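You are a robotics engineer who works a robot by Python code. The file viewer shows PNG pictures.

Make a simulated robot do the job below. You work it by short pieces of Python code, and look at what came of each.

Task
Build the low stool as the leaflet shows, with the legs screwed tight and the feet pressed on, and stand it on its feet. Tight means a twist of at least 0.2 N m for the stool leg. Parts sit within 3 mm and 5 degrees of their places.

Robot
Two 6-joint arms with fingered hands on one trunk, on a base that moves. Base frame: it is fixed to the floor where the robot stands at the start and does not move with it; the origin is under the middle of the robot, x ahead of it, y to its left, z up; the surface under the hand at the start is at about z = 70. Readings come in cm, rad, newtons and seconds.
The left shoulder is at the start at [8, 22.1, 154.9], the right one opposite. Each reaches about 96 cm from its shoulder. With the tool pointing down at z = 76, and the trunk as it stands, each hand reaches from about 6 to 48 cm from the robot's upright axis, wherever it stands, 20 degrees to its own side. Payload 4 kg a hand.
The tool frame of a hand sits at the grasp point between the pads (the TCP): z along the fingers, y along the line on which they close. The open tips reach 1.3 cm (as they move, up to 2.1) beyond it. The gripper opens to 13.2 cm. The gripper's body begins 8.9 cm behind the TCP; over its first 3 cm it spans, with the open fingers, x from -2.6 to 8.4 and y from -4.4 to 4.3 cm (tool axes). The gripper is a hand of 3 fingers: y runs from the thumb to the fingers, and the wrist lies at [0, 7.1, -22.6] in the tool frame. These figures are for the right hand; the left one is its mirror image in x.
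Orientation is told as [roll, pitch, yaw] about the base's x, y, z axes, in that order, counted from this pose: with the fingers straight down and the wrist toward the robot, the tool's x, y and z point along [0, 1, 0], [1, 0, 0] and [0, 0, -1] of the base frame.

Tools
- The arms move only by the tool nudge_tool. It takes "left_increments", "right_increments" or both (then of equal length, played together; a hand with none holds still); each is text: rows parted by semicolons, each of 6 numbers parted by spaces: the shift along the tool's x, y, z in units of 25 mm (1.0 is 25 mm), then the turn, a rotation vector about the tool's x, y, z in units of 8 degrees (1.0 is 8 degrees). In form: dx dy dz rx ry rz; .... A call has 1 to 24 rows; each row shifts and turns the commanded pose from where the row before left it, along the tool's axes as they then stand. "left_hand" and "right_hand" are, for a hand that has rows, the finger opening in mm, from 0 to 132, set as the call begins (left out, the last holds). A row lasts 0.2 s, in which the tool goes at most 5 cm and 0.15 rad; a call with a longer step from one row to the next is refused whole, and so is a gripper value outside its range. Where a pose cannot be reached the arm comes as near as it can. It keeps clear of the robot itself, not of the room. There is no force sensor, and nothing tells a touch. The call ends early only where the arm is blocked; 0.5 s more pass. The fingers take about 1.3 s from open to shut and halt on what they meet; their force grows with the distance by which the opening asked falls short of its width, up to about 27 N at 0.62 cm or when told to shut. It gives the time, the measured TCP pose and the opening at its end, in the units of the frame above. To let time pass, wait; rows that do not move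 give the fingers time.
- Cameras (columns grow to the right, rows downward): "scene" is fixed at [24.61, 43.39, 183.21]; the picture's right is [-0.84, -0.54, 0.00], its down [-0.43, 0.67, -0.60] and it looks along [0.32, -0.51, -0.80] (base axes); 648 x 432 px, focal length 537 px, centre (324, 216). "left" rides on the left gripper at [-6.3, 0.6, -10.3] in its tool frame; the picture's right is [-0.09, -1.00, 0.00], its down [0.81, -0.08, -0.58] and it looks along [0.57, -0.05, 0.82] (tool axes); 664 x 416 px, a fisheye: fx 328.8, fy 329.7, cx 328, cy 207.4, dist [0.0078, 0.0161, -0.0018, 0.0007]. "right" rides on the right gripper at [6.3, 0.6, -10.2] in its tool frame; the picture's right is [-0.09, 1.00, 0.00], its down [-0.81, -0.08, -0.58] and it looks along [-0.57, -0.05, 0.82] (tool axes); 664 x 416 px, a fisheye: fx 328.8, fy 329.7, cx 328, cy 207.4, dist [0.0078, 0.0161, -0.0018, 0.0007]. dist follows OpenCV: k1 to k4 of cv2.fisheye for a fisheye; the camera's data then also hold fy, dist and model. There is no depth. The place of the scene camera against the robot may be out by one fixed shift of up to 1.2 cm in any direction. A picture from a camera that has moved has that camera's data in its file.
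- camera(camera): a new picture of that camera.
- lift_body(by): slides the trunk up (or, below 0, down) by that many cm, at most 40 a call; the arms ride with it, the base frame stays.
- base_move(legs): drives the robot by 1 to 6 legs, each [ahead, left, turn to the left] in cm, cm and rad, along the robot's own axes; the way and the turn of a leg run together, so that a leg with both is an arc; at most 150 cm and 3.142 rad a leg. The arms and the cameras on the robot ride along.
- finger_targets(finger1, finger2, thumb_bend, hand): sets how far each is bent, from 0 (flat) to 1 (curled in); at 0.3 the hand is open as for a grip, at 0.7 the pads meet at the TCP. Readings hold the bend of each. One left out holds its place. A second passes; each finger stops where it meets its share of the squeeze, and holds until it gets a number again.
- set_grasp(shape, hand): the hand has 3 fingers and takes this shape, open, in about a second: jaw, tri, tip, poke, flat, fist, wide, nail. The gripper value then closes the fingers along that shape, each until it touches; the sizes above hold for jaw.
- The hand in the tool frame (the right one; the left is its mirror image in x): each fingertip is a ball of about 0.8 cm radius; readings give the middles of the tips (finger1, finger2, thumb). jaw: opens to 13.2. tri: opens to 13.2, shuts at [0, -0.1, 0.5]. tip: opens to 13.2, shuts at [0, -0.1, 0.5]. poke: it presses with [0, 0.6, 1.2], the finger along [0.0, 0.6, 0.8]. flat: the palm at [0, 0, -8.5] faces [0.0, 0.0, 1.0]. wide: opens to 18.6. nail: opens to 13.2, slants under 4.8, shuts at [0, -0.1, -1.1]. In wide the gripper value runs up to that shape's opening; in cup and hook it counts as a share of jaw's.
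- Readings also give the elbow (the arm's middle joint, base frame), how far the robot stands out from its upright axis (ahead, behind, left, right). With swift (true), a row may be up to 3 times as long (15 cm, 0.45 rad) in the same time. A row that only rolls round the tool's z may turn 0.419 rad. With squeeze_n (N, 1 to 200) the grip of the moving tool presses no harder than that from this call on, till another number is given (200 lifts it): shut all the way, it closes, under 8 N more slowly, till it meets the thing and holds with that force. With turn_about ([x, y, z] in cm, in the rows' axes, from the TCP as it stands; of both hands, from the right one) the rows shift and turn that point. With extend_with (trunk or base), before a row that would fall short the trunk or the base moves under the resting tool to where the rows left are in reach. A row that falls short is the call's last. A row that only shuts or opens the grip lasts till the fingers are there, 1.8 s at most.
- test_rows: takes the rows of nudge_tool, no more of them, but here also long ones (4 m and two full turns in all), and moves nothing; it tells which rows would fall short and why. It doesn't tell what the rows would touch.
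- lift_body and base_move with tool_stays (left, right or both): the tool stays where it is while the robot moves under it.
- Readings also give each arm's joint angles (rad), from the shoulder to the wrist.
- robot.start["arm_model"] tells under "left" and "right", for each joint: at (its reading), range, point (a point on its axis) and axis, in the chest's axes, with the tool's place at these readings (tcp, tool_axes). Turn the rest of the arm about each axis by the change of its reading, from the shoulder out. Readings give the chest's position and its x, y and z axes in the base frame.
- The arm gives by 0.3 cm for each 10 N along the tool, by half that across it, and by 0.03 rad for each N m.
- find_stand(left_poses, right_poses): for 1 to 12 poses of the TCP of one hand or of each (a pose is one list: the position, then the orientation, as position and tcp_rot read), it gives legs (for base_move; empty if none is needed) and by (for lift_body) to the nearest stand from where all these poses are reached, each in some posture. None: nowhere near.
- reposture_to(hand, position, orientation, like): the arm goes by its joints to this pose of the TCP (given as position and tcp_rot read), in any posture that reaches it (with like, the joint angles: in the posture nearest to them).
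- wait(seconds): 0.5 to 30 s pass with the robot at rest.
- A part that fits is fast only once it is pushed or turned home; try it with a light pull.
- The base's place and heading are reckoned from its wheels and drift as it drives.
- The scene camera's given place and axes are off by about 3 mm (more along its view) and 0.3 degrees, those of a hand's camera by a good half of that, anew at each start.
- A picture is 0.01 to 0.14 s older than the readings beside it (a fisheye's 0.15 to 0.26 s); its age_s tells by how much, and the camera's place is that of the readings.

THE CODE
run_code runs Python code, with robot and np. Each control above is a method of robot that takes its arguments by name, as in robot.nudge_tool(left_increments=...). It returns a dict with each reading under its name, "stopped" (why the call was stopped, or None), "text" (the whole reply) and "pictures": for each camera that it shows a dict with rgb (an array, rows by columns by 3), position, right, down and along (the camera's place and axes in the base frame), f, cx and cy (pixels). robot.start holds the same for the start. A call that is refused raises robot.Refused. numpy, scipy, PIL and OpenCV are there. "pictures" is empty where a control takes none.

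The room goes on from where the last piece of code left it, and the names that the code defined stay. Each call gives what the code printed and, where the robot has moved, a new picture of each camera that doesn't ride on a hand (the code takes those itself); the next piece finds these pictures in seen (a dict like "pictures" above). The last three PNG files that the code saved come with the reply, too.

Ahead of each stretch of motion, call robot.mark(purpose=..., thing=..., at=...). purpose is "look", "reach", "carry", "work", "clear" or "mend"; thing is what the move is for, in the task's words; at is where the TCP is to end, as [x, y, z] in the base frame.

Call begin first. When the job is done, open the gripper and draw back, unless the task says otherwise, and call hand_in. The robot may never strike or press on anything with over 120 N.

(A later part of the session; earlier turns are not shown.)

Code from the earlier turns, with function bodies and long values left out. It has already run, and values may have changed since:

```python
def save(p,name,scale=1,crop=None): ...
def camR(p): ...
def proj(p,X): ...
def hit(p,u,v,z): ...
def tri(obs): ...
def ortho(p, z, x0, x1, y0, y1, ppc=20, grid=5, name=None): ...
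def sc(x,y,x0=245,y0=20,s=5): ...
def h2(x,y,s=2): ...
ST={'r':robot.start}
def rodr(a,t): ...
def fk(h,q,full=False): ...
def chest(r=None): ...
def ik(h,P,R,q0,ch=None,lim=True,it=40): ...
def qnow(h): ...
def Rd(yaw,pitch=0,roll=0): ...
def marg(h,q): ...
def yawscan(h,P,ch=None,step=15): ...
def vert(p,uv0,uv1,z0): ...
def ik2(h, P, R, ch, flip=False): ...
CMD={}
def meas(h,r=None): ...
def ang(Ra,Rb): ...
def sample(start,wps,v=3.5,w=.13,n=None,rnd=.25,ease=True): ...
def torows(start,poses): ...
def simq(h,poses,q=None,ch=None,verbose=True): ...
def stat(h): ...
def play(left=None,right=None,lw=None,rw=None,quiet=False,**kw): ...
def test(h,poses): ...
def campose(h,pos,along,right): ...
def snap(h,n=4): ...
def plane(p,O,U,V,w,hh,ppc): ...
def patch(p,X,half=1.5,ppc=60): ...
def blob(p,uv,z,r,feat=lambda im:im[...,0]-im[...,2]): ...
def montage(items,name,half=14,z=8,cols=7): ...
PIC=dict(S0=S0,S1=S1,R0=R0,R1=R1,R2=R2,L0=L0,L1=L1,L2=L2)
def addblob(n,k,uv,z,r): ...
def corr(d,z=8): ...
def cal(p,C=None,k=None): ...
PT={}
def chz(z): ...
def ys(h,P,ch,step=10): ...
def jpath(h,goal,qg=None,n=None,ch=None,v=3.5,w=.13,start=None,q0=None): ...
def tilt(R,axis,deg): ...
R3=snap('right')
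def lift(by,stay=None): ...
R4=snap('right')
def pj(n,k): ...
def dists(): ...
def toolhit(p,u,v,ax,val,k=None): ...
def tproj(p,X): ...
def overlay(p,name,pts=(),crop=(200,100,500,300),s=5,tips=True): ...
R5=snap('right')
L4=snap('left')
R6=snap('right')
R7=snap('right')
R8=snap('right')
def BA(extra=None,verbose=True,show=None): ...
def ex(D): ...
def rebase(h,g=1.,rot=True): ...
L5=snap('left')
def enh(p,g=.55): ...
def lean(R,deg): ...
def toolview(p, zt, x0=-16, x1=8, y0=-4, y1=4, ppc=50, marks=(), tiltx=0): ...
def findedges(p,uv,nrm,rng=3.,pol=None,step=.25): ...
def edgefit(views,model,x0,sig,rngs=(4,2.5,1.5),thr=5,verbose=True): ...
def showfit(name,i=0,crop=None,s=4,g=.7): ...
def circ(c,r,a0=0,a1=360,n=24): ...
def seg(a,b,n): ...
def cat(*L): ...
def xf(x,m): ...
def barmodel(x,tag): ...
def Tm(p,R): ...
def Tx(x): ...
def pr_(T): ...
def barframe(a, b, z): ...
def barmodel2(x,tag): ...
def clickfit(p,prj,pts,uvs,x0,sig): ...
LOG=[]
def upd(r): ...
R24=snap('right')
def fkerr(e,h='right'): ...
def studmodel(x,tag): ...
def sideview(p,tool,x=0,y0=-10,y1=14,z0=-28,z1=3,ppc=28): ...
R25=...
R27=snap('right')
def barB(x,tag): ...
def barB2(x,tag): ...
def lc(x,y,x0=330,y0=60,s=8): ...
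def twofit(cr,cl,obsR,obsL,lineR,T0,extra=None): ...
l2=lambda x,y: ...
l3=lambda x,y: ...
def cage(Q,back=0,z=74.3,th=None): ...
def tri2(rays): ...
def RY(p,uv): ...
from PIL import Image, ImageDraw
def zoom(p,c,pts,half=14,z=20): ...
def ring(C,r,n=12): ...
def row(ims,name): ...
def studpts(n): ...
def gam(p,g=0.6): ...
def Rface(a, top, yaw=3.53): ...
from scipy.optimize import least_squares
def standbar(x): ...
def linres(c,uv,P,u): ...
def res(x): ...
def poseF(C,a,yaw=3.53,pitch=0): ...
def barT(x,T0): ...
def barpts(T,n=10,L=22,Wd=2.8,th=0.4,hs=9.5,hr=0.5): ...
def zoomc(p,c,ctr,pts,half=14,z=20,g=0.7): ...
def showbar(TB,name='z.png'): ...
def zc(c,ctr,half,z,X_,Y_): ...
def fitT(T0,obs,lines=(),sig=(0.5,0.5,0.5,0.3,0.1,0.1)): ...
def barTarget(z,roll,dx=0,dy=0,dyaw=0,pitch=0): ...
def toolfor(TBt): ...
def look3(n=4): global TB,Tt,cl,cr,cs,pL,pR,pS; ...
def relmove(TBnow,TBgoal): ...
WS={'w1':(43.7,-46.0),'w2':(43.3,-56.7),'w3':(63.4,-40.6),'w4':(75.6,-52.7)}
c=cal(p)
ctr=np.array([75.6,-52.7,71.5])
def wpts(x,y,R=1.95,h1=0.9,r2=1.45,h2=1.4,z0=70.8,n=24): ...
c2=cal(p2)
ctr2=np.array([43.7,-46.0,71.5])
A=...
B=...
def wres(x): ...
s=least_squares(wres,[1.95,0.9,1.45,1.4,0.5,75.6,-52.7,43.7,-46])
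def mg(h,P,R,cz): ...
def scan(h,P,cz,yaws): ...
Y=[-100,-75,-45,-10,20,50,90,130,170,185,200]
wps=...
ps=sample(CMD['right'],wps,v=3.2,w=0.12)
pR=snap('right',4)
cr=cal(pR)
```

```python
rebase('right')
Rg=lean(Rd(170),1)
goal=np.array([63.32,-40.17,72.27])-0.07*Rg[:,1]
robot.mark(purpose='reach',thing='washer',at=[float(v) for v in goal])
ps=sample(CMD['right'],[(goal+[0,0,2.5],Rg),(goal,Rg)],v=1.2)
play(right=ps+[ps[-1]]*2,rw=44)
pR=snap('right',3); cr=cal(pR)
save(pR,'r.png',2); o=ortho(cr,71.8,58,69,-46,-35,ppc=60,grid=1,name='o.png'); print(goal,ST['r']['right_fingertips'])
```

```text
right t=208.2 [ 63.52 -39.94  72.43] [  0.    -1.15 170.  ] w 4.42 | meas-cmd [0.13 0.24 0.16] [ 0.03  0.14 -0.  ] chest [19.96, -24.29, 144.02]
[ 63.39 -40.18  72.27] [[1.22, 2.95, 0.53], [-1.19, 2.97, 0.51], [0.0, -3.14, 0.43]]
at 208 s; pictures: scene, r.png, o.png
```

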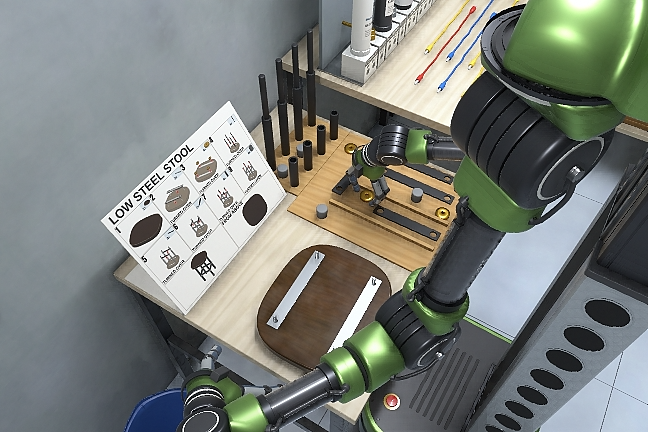

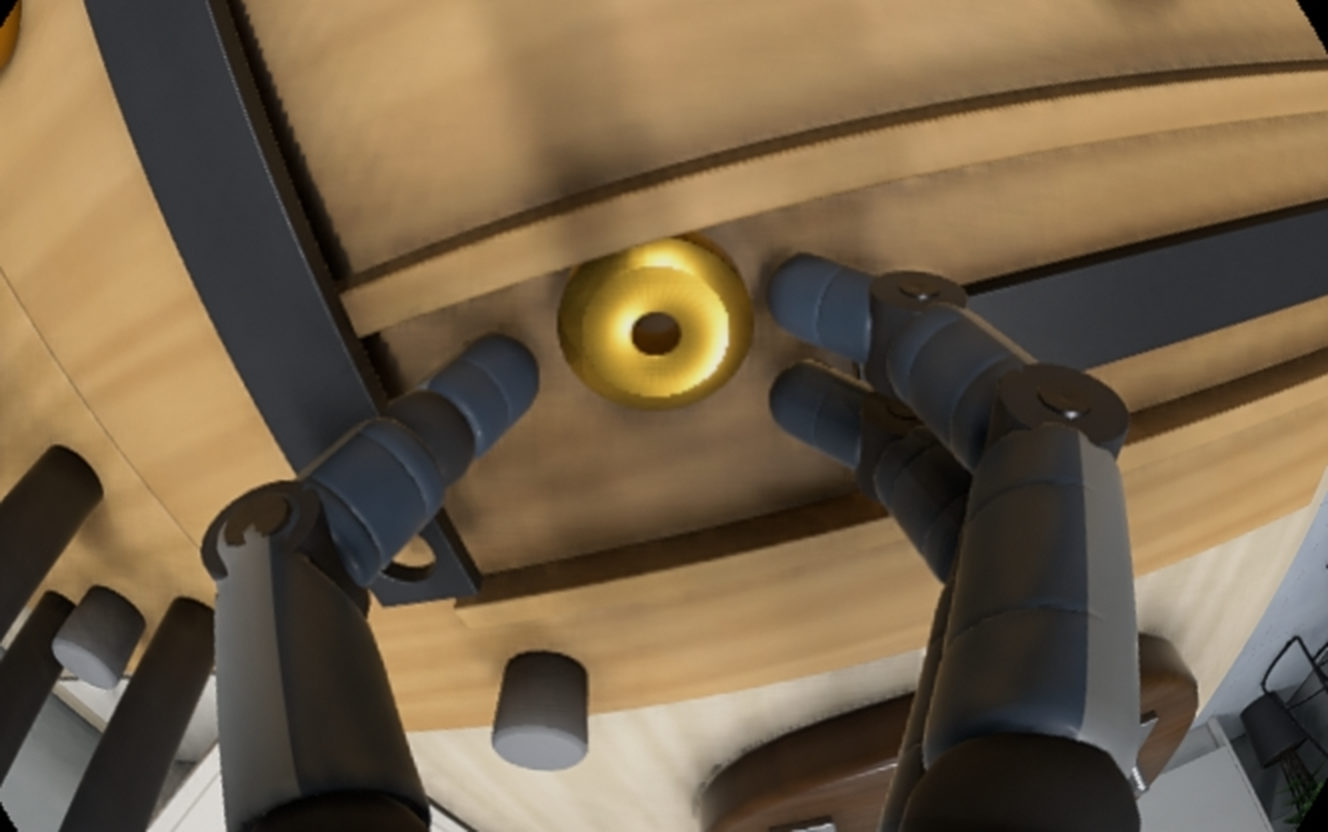

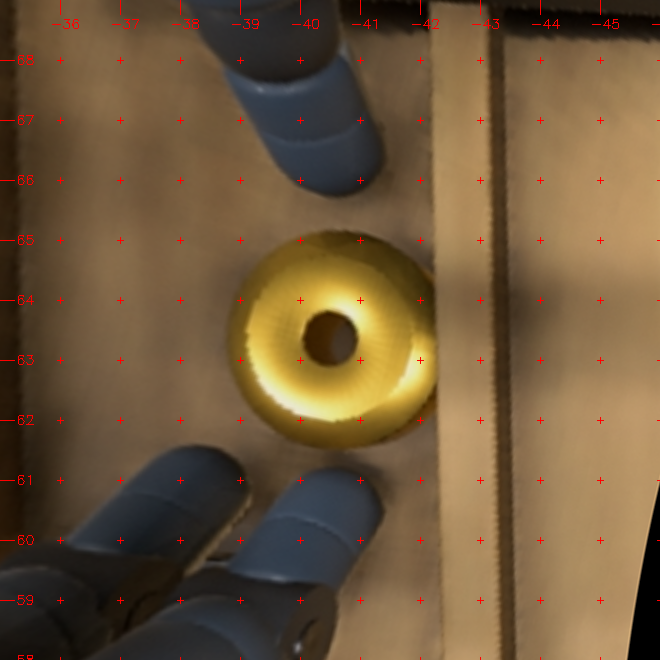

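```python
p0,R0=CMD['right']
g=(p0+[-0.08,-0.5,-0.1],R0)
play(right=sample(CMD['right'],[g],v=0.3)+[g])
play(right=[g]*2,rw=0,squeeze_n=14)
print(ST['r']['right_fingertips'],ST['r']['right_bend'])
pR=snap('right',2); save(pR,'r0.png',3,crop=(230,90,430,260))
w=ST['r']['right_width']
if 3.0<w<4.0:
    robot.mark(purpose='carry',thing='washer',at=[62.14,3.44,78.0])
    ps=sample(g,[(g[0]+[0,0.15,1.6],R0)],v=0.6)
    play(right=ps+[ps[-1]])
    print(ST['r']['right_fingertips'],ST['r']['right_bend'])
    pR=snap('right',3); save(pR,'r.png',3,crop=(230,90,430,260))
```

```text
right t=209.1 [ 63.47 -40.39  72.36] [  0.    -1.03 170.  ] w 4.42 | meas-cmd [0.16 0.29 0.19] [ 0.01  0.03 -0.  ] chest [19.95, -24.3, 144.02]
right t=211.0 [ 63.45 -40.16  72.58] [  0.    -1.03 170.  ] w 2.61 | meas-cmd [0.14 0.52 0.41] [ 0.01  0.03 -0.  ] chest [19.88, -24.31, 143.92]
[[1.21, 1.91, 0.46], [-1.17, 1.86, 0.4], [-0.07, -1.79, 0.29]] [0.63, 0.64, 0.63]
at 211 s; pictures: scene, r0.png
```

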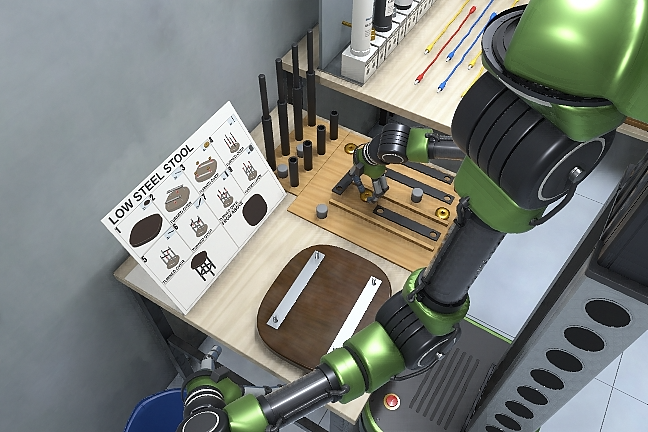

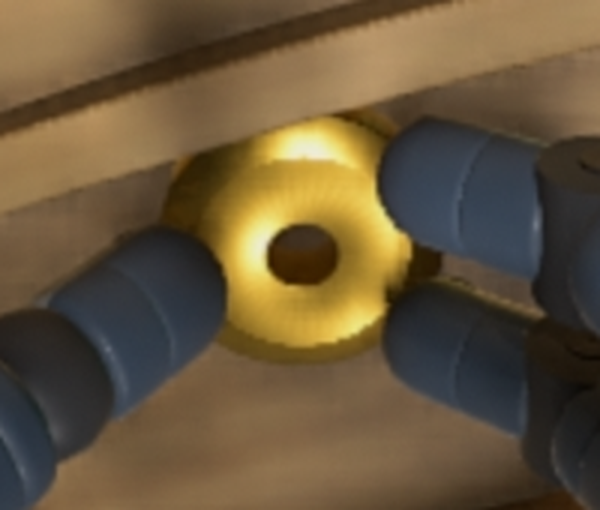

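```python
print(type(LOG),len(LOG),type(LOG[-1]))
seen_=set()
for r in LOG:
    try:
        if r.get('right_shape')!='jaw':
            print(r['clock'],r['right_shape'],r['right_position'],r['right_tcp_rot'],r['right_width'],r['right_fingertips'],r['right_bend'])
    except Exception as e: print(e); break
print([k for k in PIC.keys()])
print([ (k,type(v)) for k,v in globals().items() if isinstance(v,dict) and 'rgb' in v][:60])
```

```text
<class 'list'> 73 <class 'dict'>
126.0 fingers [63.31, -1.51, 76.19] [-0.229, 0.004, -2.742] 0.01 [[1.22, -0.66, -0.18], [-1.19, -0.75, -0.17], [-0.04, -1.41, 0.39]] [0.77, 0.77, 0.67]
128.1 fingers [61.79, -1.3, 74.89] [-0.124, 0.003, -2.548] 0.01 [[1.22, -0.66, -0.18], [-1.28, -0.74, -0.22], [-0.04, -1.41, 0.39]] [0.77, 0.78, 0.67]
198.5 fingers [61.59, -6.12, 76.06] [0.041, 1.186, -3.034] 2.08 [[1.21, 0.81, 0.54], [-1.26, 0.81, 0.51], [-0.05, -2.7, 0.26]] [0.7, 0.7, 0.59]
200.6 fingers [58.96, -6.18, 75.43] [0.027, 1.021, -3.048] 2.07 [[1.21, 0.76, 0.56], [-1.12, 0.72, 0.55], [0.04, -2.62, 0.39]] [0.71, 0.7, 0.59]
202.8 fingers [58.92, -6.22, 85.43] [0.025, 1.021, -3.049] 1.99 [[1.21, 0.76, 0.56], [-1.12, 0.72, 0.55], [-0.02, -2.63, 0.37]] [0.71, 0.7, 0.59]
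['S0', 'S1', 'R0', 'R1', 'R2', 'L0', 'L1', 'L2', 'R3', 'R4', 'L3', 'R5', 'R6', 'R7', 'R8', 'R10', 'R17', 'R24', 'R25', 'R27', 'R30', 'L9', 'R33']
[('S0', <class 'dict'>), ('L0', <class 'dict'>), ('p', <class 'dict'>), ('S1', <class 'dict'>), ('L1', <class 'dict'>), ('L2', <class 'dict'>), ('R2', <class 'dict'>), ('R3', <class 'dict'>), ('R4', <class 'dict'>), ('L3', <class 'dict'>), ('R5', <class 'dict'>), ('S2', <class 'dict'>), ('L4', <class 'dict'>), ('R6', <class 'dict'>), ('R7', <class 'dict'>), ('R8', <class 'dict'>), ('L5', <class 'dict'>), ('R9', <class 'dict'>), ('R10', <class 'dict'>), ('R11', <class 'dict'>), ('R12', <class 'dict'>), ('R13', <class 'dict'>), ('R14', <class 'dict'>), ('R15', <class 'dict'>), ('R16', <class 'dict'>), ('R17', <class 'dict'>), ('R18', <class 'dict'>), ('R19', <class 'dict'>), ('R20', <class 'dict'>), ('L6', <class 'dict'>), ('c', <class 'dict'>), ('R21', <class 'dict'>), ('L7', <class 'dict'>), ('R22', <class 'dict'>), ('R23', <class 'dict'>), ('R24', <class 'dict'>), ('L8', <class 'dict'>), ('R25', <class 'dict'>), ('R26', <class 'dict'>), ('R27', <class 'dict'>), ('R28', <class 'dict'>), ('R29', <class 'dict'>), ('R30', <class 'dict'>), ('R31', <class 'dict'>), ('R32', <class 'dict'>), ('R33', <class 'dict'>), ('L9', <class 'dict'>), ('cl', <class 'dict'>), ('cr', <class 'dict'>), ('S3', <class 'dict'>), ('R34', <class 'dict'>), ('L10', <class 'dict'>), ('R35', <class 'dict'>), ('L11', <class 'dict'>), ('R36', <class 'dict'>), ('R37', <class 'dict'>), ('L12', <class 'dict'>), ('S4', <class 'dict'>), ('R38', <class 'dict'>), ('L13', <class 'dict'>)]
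at 211 s; pictures: none, as the robot has not moved
```

```python
names=[k for k,v in globals().items() if isinstance(v,dict) and 'rgb' in v and 'tips' in v and v.get('hand')=='right' and k[0]=='R']
for k in names:
    v=globals()[k]; t=np.array(v['tips'])
    if t[0,2]<0.2 or abs(t[0,0]-1.2)>0.3: print(k,np.round(v['tool'][0],2),np.round(t,2).tolist())
```

```text
R3 [ 54.22 -29.2   89.53] [[1.2, 2.95, -1.08], [-1.13, 2.89, -1.1], [0.01, -3.06, -1.23]]
R4 [ 54.18 -29.35  76.56] [[1.2, 2.95, -1.08], [-1.13, 2.89, -1.1], [0.01, -3.06, -1.23]]
R5 [ 54.33 -29.23  70.62] [[1.14, 2.63, -1.02], [-1.13, 2.66, -1.15], [0.04, -2.7, -1.16]]
R6 [ 57.06 -29.19  70.7 ] [[1.14, 2.63, -1.02], [-1.13, 2.66, -1.15], [0.04, -2.7, -1.16]]
R7 [ 57.08 -29.17  70.66] [[1.18, 1.1, -1.12], [-1.17, 1.26, -1.21], [0.04, -2.64, -1.24]]
R8 [ 57.09 -29.16  76.18] [[1.2, 0.25, -1.19], [-1.2, 0.21, -1.18], [0.01, -0.7, -1.28]]
R9 [ 57.02 -29.16  70.45] [[1.13, 2.54, -1.08], [-1.24, 2.57, -1.14], [0.02, -2.8, -1.29]]
R10 [ 56.99 -29.16  70.48] [[1.21, 1.15, -1.05], [-1.21, 1.22, -1.2], [-0.02, -2.84, -1.43]]
R11 [ 57.   -29.14  72.94] [[1.2, 0.36, -1.11], [-1.18, 0.37, -1.08], [-0.04, -1.04, -1.25]]
R21 [ 48.2  -10.62  74.81] [[1.2, 0.27, 0.16], [-1.18, 0.39, 0.14], [-0.05, -0.11, -0.2]]
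R26 [ 75.59 -27.71  72.45] [[1.18, -0.04, 0.18], [-1.24, -0.01, 0.18], [-0.04, -0.02, -0.01]]
R39 [63.31 -1.51 76.19] [[1.22, -0.66, -0.18], [-1.19, -0.75, -0.17], [-0.04, -1.41, 0.39]]
R40 [61.79 -1.3  74.89] [[1.22, -0.66, -0.18], [-1.28, -0.74, -0.22], [-0.04, -1.41, 0.39]]
at 211 s; pictures: none, as the robot has not moved
```

```python
def crop(p,box,s,g=0.7): return Image.fromarray(gam(p,g)['rgb']).crop(box).resize(((box[2]-box[0])*s,(box[3]-box[1])*s),Image.BICUBIC)
row([crop(globals()[k],(200,100,470,300),3) for k in ('R5','R7')],'z.png')
row([crop(globals()[k],(200,100,470,300),3) for k in ('R9','R10')],'z2.png')
for k in ('L4','L5'):
    v=globals()[k]; print(k,v['position'])
tl=R6['tool']; 
try:
    a=sideview(cal(L4),R5['tool'],x=0,y0=-9,y1=9,z0=-12,z1=3,ppc=40); b=sideview(cal(L5),R8['tool'],x=0,y0=-9,y1=9,z0=-12,z1=3,ppc=40)
    row([Image.fromarray(a),Image.fromarray(b)],'a.png')
except Exception as e: print(e)
```

```text
L4 [53.9  31.61 93.42]
L5 [53.98 31.54 93.34]
at 211 s; pictures: z.png, z2.png, a.png
```

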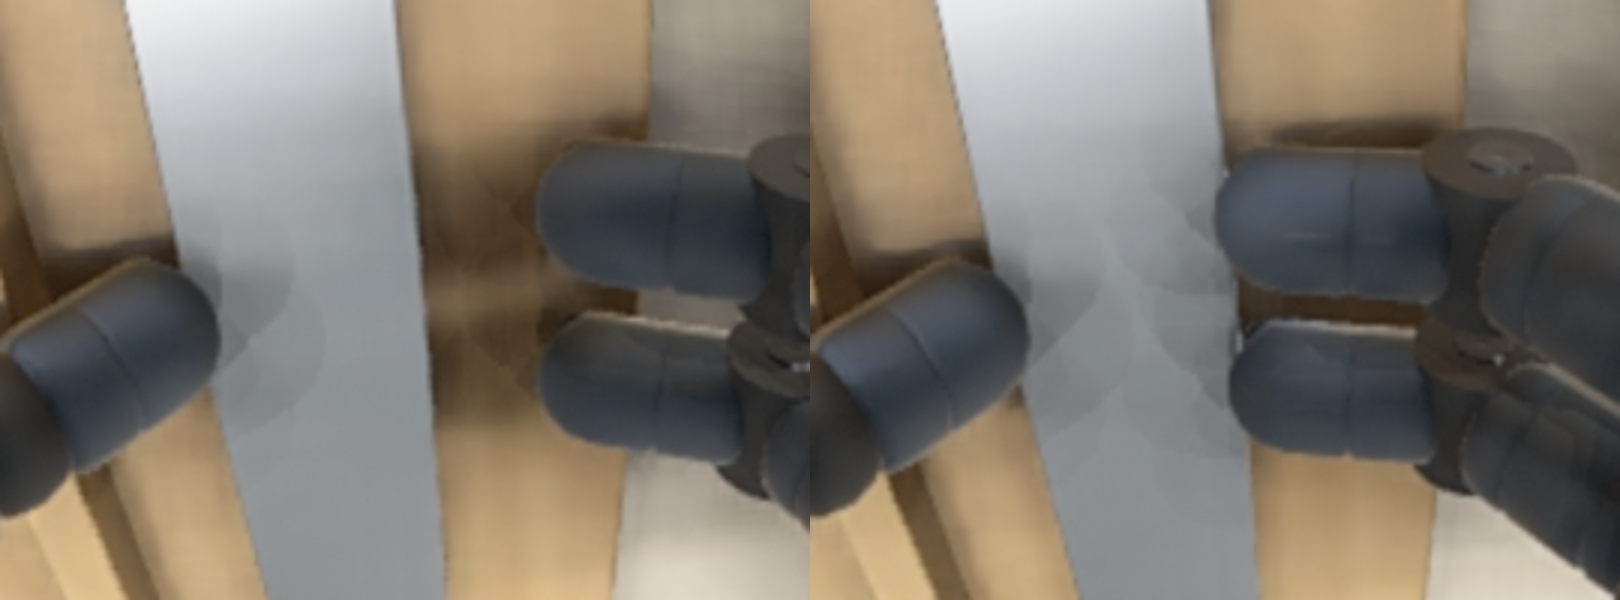

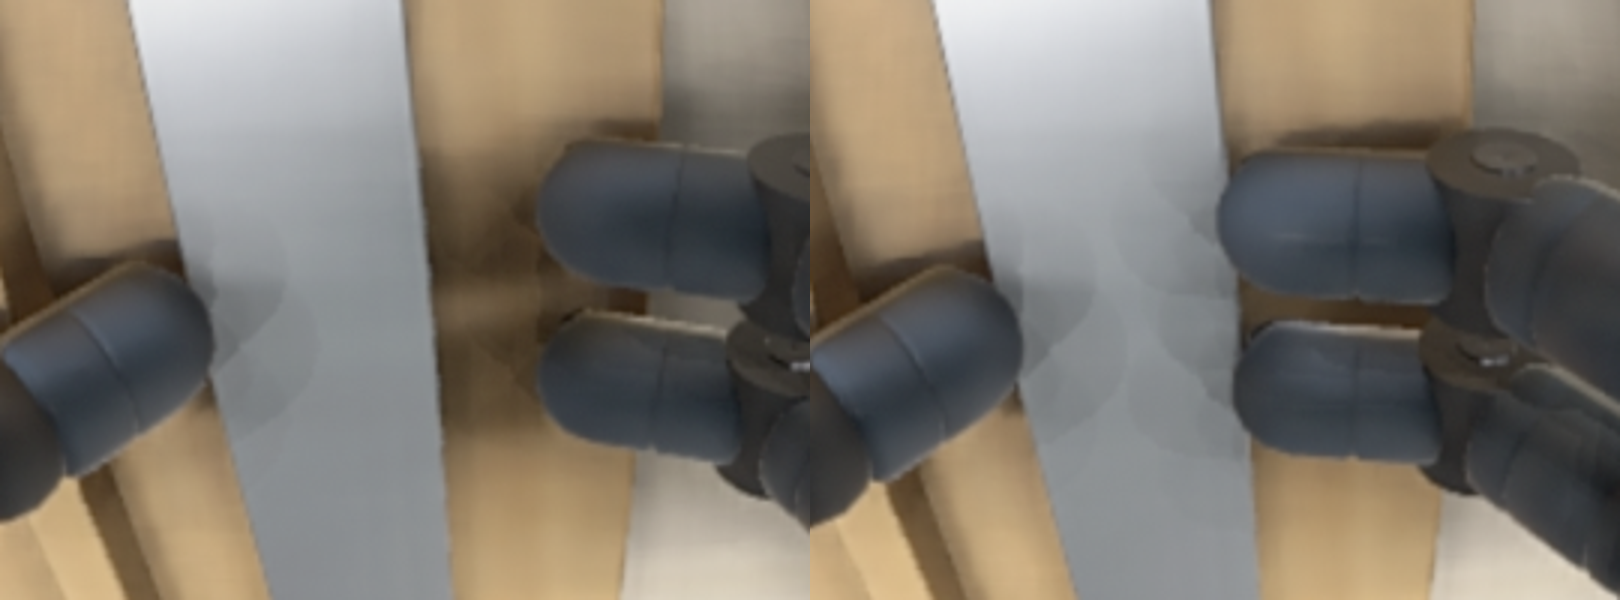

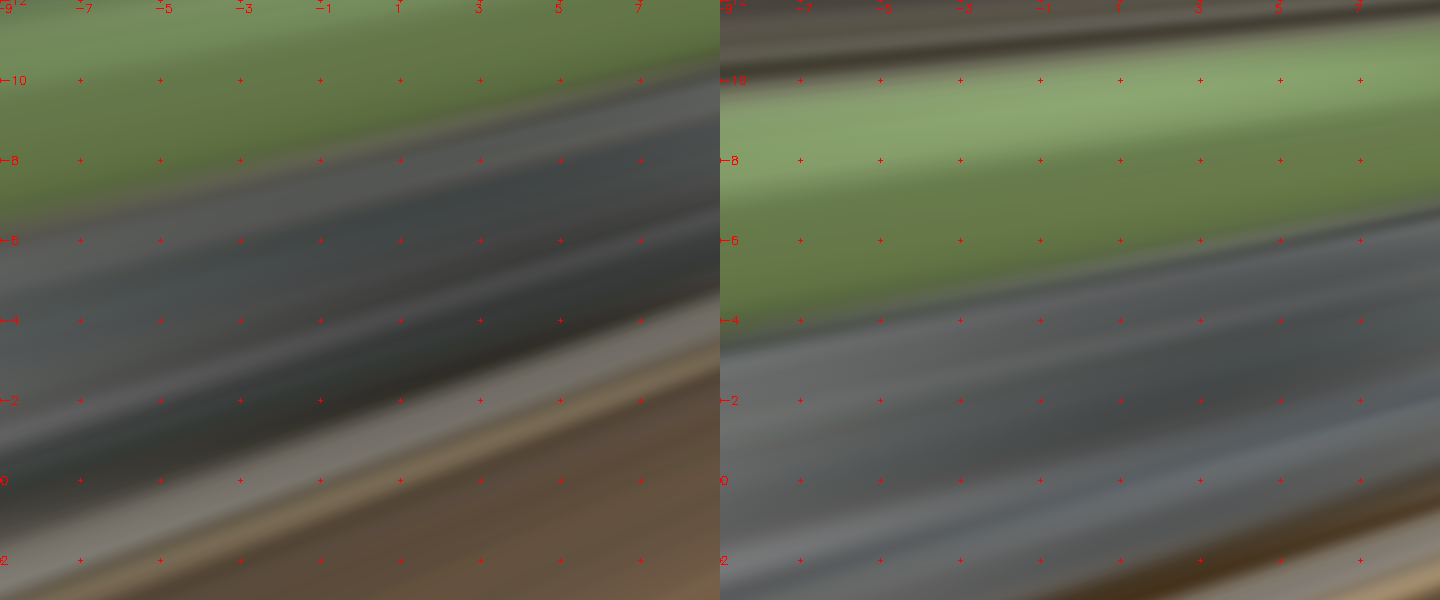

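```python
for k in ('R4','R7'):
    print(k,globals()[k]['tips'])
save(gam(R4),'r.png',2); save(gam(R7),'r2.png',2)
print(toolhit(R7,429.5,151.2,0,2.05))
```

```text
R4 [[ 1.2   2.95 -1.08]
 [-1.13  2.89 -1.1 ]
 [ 0.01 -3.06 -1.23]]
R7 [[ 1.18  1.1  -1.12]
 [-1.17  1.26 -1.21]
 [ 0.04 -2.64 -1.24]]
[ 2.05  3.23 -1.87]
at 211 s; pictures: r.png, r2.png
```

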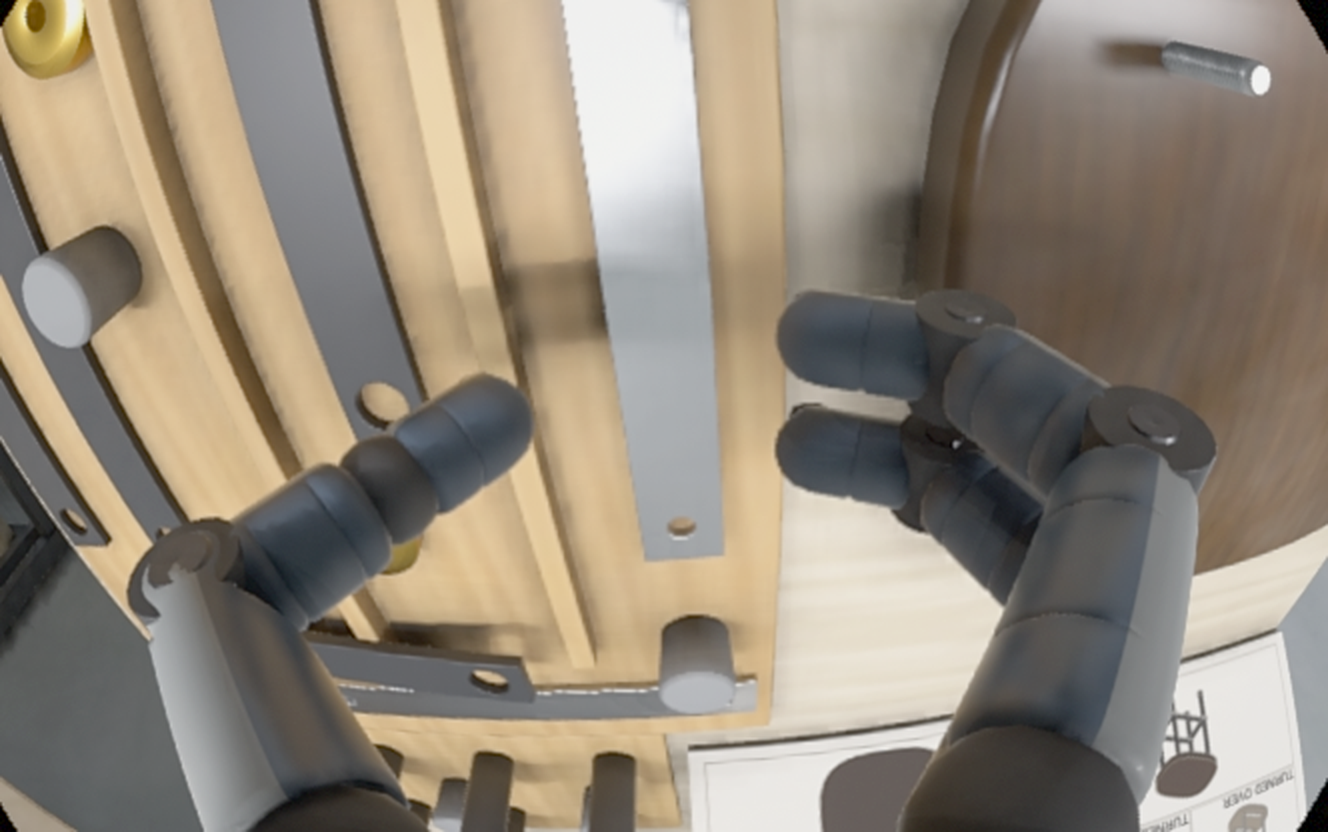

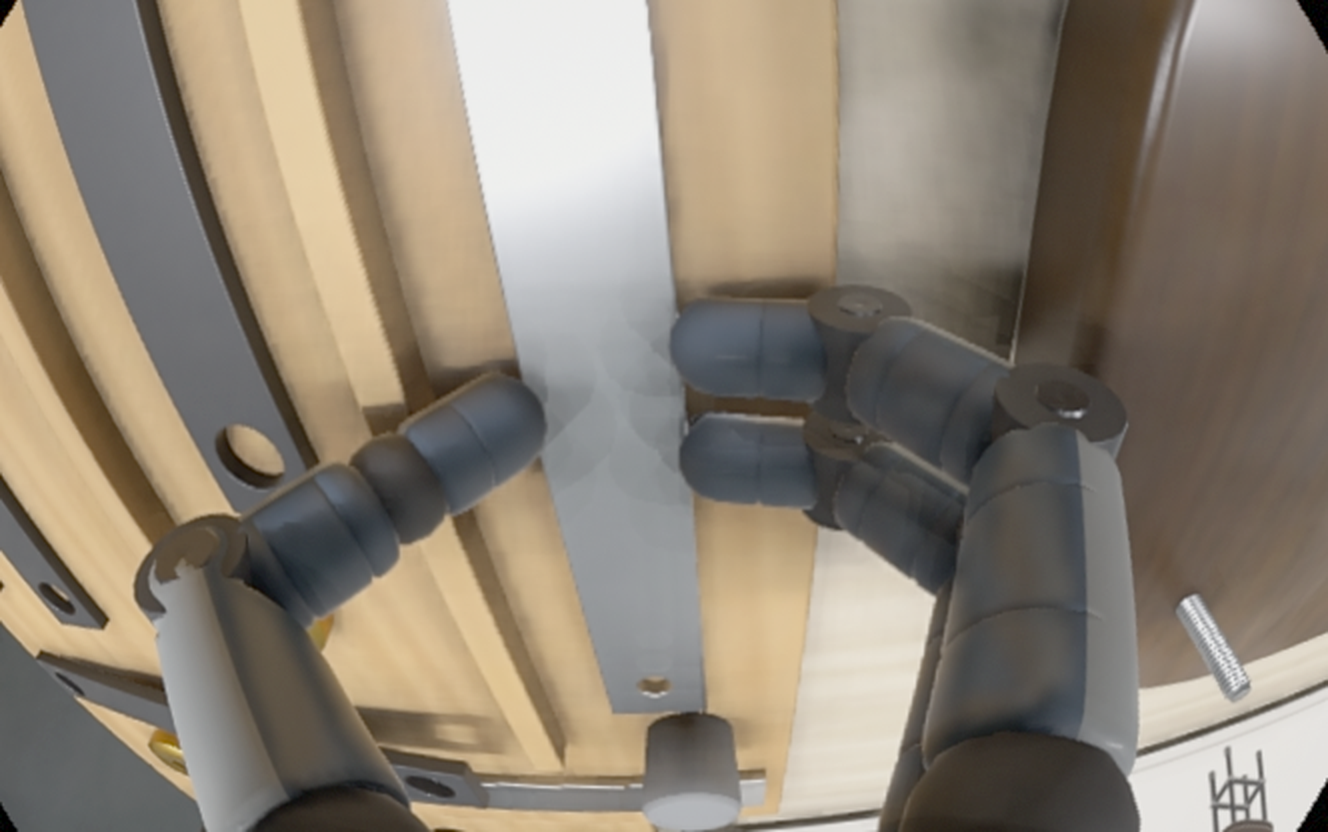

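```python
for nm,p_,qs in (('nail46',R4,dict(tj=(392,472,0),tk=(190,555,0.95),fj=(964,314,2.05),fk=(1150,420,2.15),tb=(487,418,0),fb=(822,336,1.2))),
                 ('jaw46',None,dict(tj=(423,440,0),tk=(262,518,0.95),fj=(922,291,2.05),fk=(1068,400,2.15),tb=(490,376,0),fb=(812,296,1.2)))):
    for k,(u_,v_,x_) in qs.items(): print(nm,k,np.round(toolhit(R4,*h2(u_,v_),0,x_),2))
# tray map from the last hand pictures
o1=ortho(cal(PIC['R0'],k='R0'),71.4,36,72,-64,-28,ppc=28,grid=2,name='o.png')
```

```text
nail46 tj [ 0.   -4.34 -2.35]
nail46 tk [ 0.95 -6.39 -5.16]
nail46 fj [ 2.05  4.61 -2.31]
nail46 fk [ 2.15  5.89 -5.19]
nail46 tb [ 0.   -2.95 -1.  ]
nail46 fb [ 1.2   2.76 -1.2 ]
jaw46 tj [ 0.   -4.02 -1.52]
jaw46 tk [ 0.95 -5.43 -4.42]
jaw46 fj [ 2.05  4.25 -1.51]
jaw46 fk [ 2.15  4.99 -4.68]
jaw46 tb [ 0.   -3.2   0.42]
jaw46 fb [1.2  2.9  0.27]
at 211 s; pictures: o.png
```

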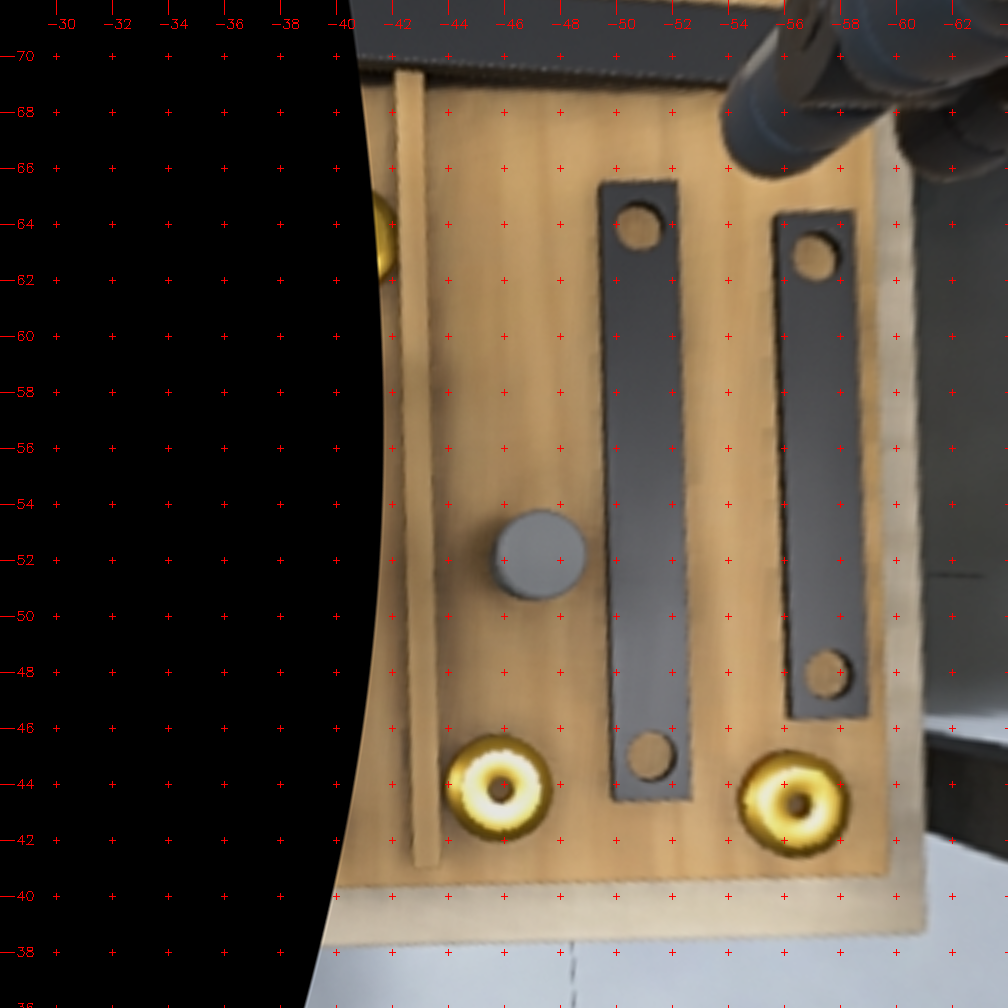

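```python
robot.mark(purpose='mend',thing='washer',at=[63.5,-40.45,72.6])
p0,R0=CMD['right']
ps=sample(CMD['right'],[(p0+[0,0,2.9],R0)],v=1.0)
play(right=ps,rw=44)
upd(robot.set_grasp(shape='nail',hand='right'))
rebase('right')
Rg=lean(Rd(171),1.2)
goal=np.array([63.5,-40.45,72.7])
c=CMD['right']
play(right=[c]*3+sample(c,[(goal,Rg)],v=0.7)+[(goal,Rg)]*3,rw=42)
pR=snap('right',3); cr=cal(pR)
save(pR,'r.png',2); o=ortho(cr,71.8,58,69,-46,-35,ppc=60,grid=1,name='o.png'); print(goal,ST['r']['right_fingertips'])
```

```text
right t=212.4 [ 63.51 -40.48  75.15] [  0.    -1.03 170.  ] w 4.42 | meas-cmd [0.2  0.2  0.08] [ 0.01  0.03 -0.  ] chest [20.04, -24.32, 143.82]
right t=217.3 [ 63.55 -40.47  72.83] [  0.11  -1.2  170.45] w 4.23 | meas-cmd [ 0.05 -0.02  0.13] [-0.11  0.02 -0.54] chest [20.04, -24.31, 143.82]
[ 63.5  -40.45  72.7 ] [[1.21, 2.99, -1.1], [-1.23, 2.93, -1.14], [-0.01, -2.99, -1.17]]
at 217 s; pictures: scene, r.png, o.png
```

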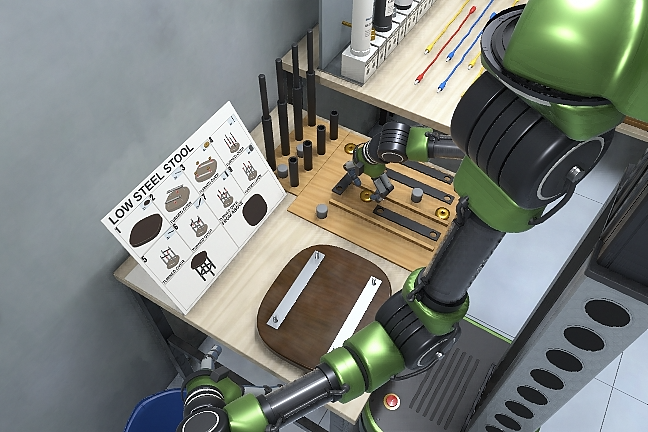

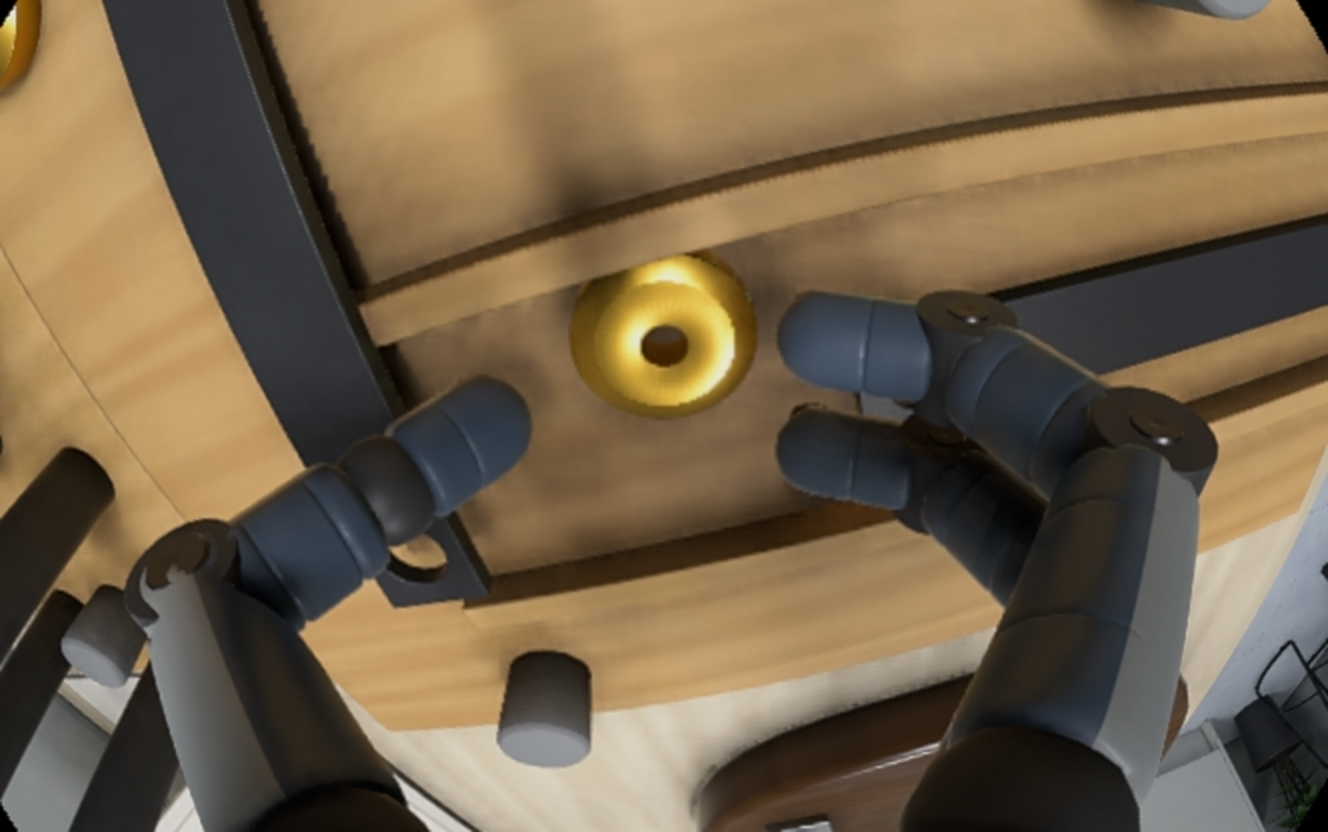

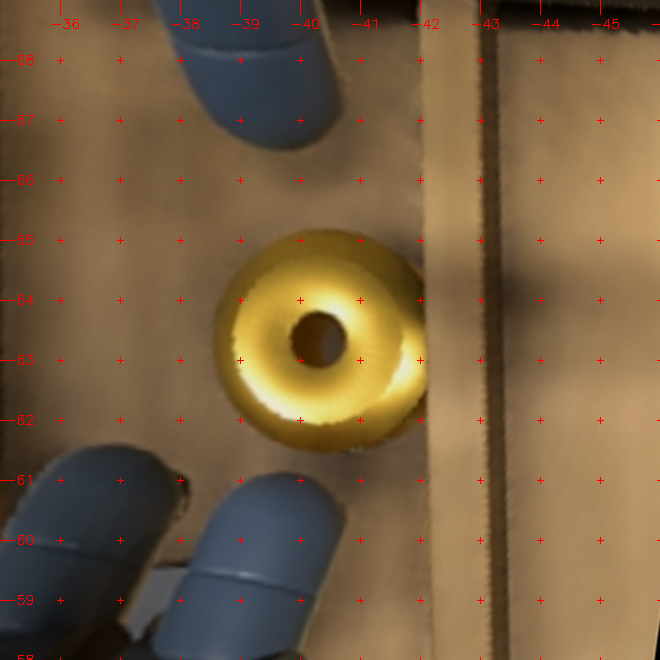

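```python
p0,R0=CMD['right']
g=(np.array([p0[0]-0.03,p0[1]+0.15,70.35]),R0)
robot.mark(purpose='reach',thing='washer',at=[63.5,-40.3,70.45])
play(right=sample(CMD['right'],[g],v=0.7)+[g])
print(ST['r']['right_fingertips'])
pR=snap('right',2); a=crop(pR,(210,100,450,280),3)
play(right=[g]*1,rw=0,squeeze_n=8)
print(ST['r']['right_fingertips'],ST['r']['right_bend'])
pR=snap('right',2); b=crop(pR,(210,100,450,280),3)
row([a,b],'z.png')
w=ST['r']['right_width']
if 3.05<w<4.1:
    robot.mark(purpose='carry',thing='washer',at=[62.14,3.44,77.0])
    ps=sample(g,[(g[0]+[0,0.15,2.4],R0)],v=0.8)
    play(right=ps+[ps[-1]])
    print(ST['r']['right_fingertips'],ST['r']['right_bend'])
    pR=snap('right',3); save(pR,'r.png',2)
```

```text
right t=218.7 [ 63.63 -40.11  70.61] [  0.06  -0.86 170.45] w 4.23 | meas-cmd [0.16 0.19 0.26] [-0.11 -0.33 -0.54] chest [20.03, -24.37, 143.99]
[[1.21, 2.99, -1.1], [-1.23, 2.93, -1.14], [-0.06, -2.86, -1.33]]
right t=219.8 [ 63.73 -40.17  70.52] [  0.06  -0.86 170.57] w 3.13 | meas-cmd [0.26 0.13 0.17] [-0.11 -0.33 -0.43] chest [20.05, -24.33, 143.86]
[[1.22, 2.38, -1.12], [-1.14, 2.16, -1.09], [-0.03, -2.35, -1.31]] [0.66, 0.67, 0.48]
right t=221.7 [ 63.5  -40.03  72.67] [  0.06  -1.09 170.45] w 0.01 | meas-cmd [ 0.03  0.12 -0.08] [-0.07 -0.1  -0.54] chest [20.05, -24.35, 143.86]
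[[1.2, 0.89, -1.11], [-1.22, 0.71, -1.09], [-0.01, -0.85, -1.21]] [0.74, 0.75, 0.58]
at 222 s; pictures: scene, z.png, r.png
```

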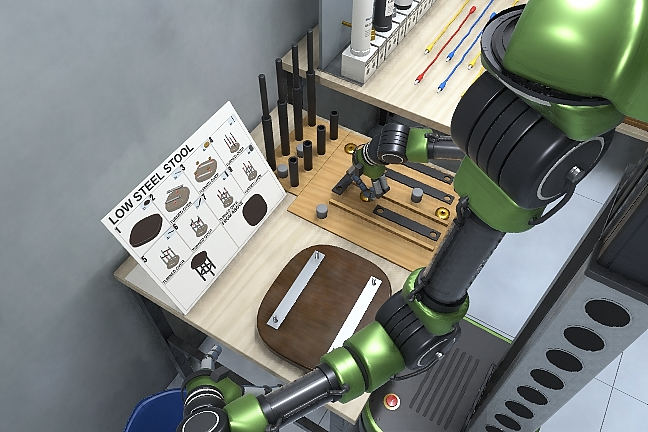

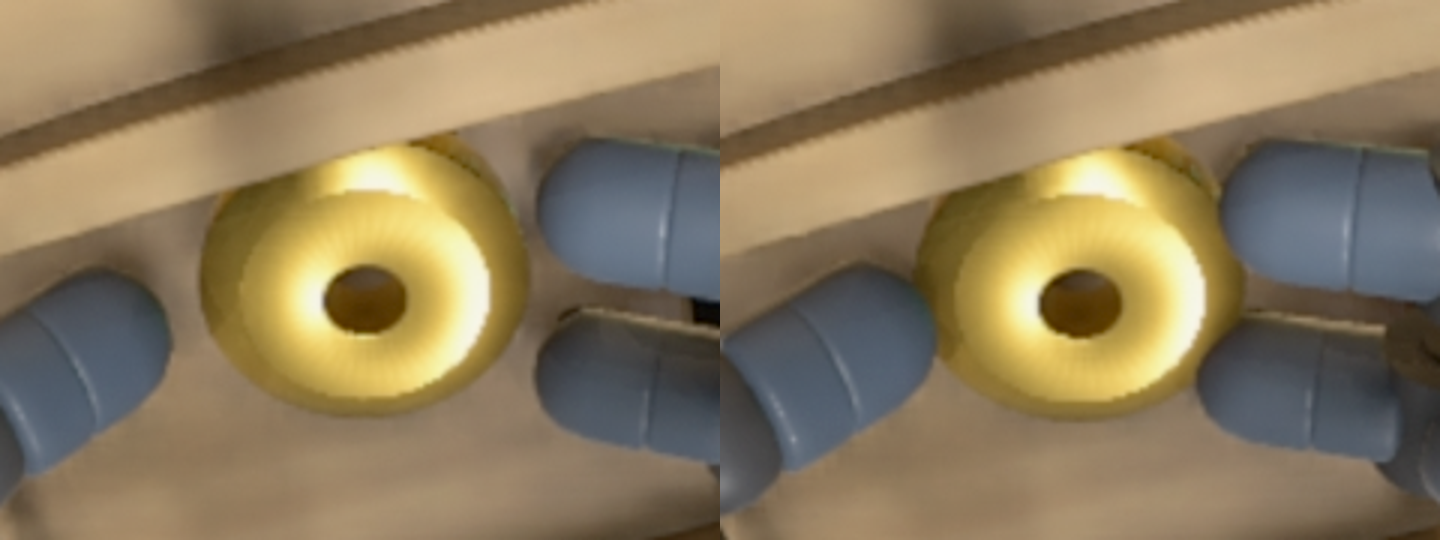

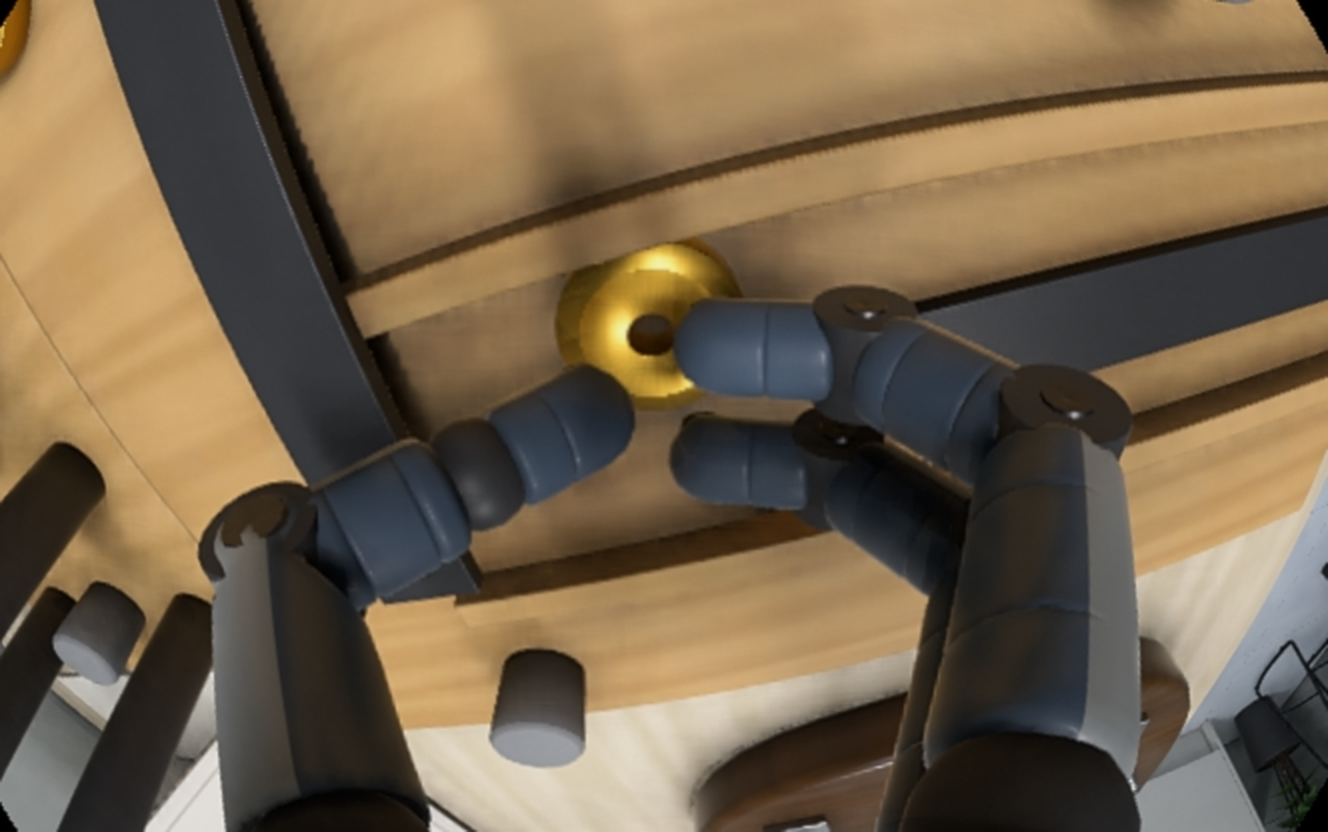

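```python
pR=snap('right',6); cr=cal(pR); RW=pR
def patch(c,z,x0,x1,y0,y1,ppc=20):
    xs=np.arange(x0,x1,1/ppc); ys_=np.arange(y0,y1,1/ppc)
    X_,Y_=np.meshgrid(xs,ys_,indexing='ij'); P=np.c_[X_.ravel(),Y_.ravel(),np.full(X_.size,z)]
    uv=np.array(proj(c,P))
    if uv.shape[0]==2 and uv.shape[1]!=2: uv=uv.T
    import cv2
    g=np.asarray(c['rgb'],np.float32).mean(2)
    return cv2.remap(g,uv[:,0].reshape(X_.shape).astype(np.float32),uv[:,1].reshape(X_.shape).astype(np.float32),cv2.INTER_LINEAR)
views={'now':cr,'R4':cal(R4),'R8':cal(R8),'R3':cal(R3),'R27':cal(R27),'R25':cal(R25),'R24':cal(R24)}
for k,c in views.items(): print(k,np.round(c['position'],1))
ims=[]
for k in ('now','R4','R3','R27','R25','R24'):
    o=ortho(views[k],70.8,57,78,-45,-24,ppc=24,grid=2,name='t.png'); ims.append(Image.open('t.png').copy())
row(ims[:3],'z.png'); row(ims[3:],'z2.png')
```

```text
now [ 62.  -46.3  82.9]
R4 [ 48.  -28.9  86.7]
R8 [ 50.7 -28.7  86.4]
R3 [ 48.  -28.8  99.8]
R27 [ 69.3 -42.   84.4]
R25 [ 70.9 -41.5  86.3]
R24 [ 51.6 -20.4  91.7]
at 222 s; pictures: t.png, z.png, z2.png
```

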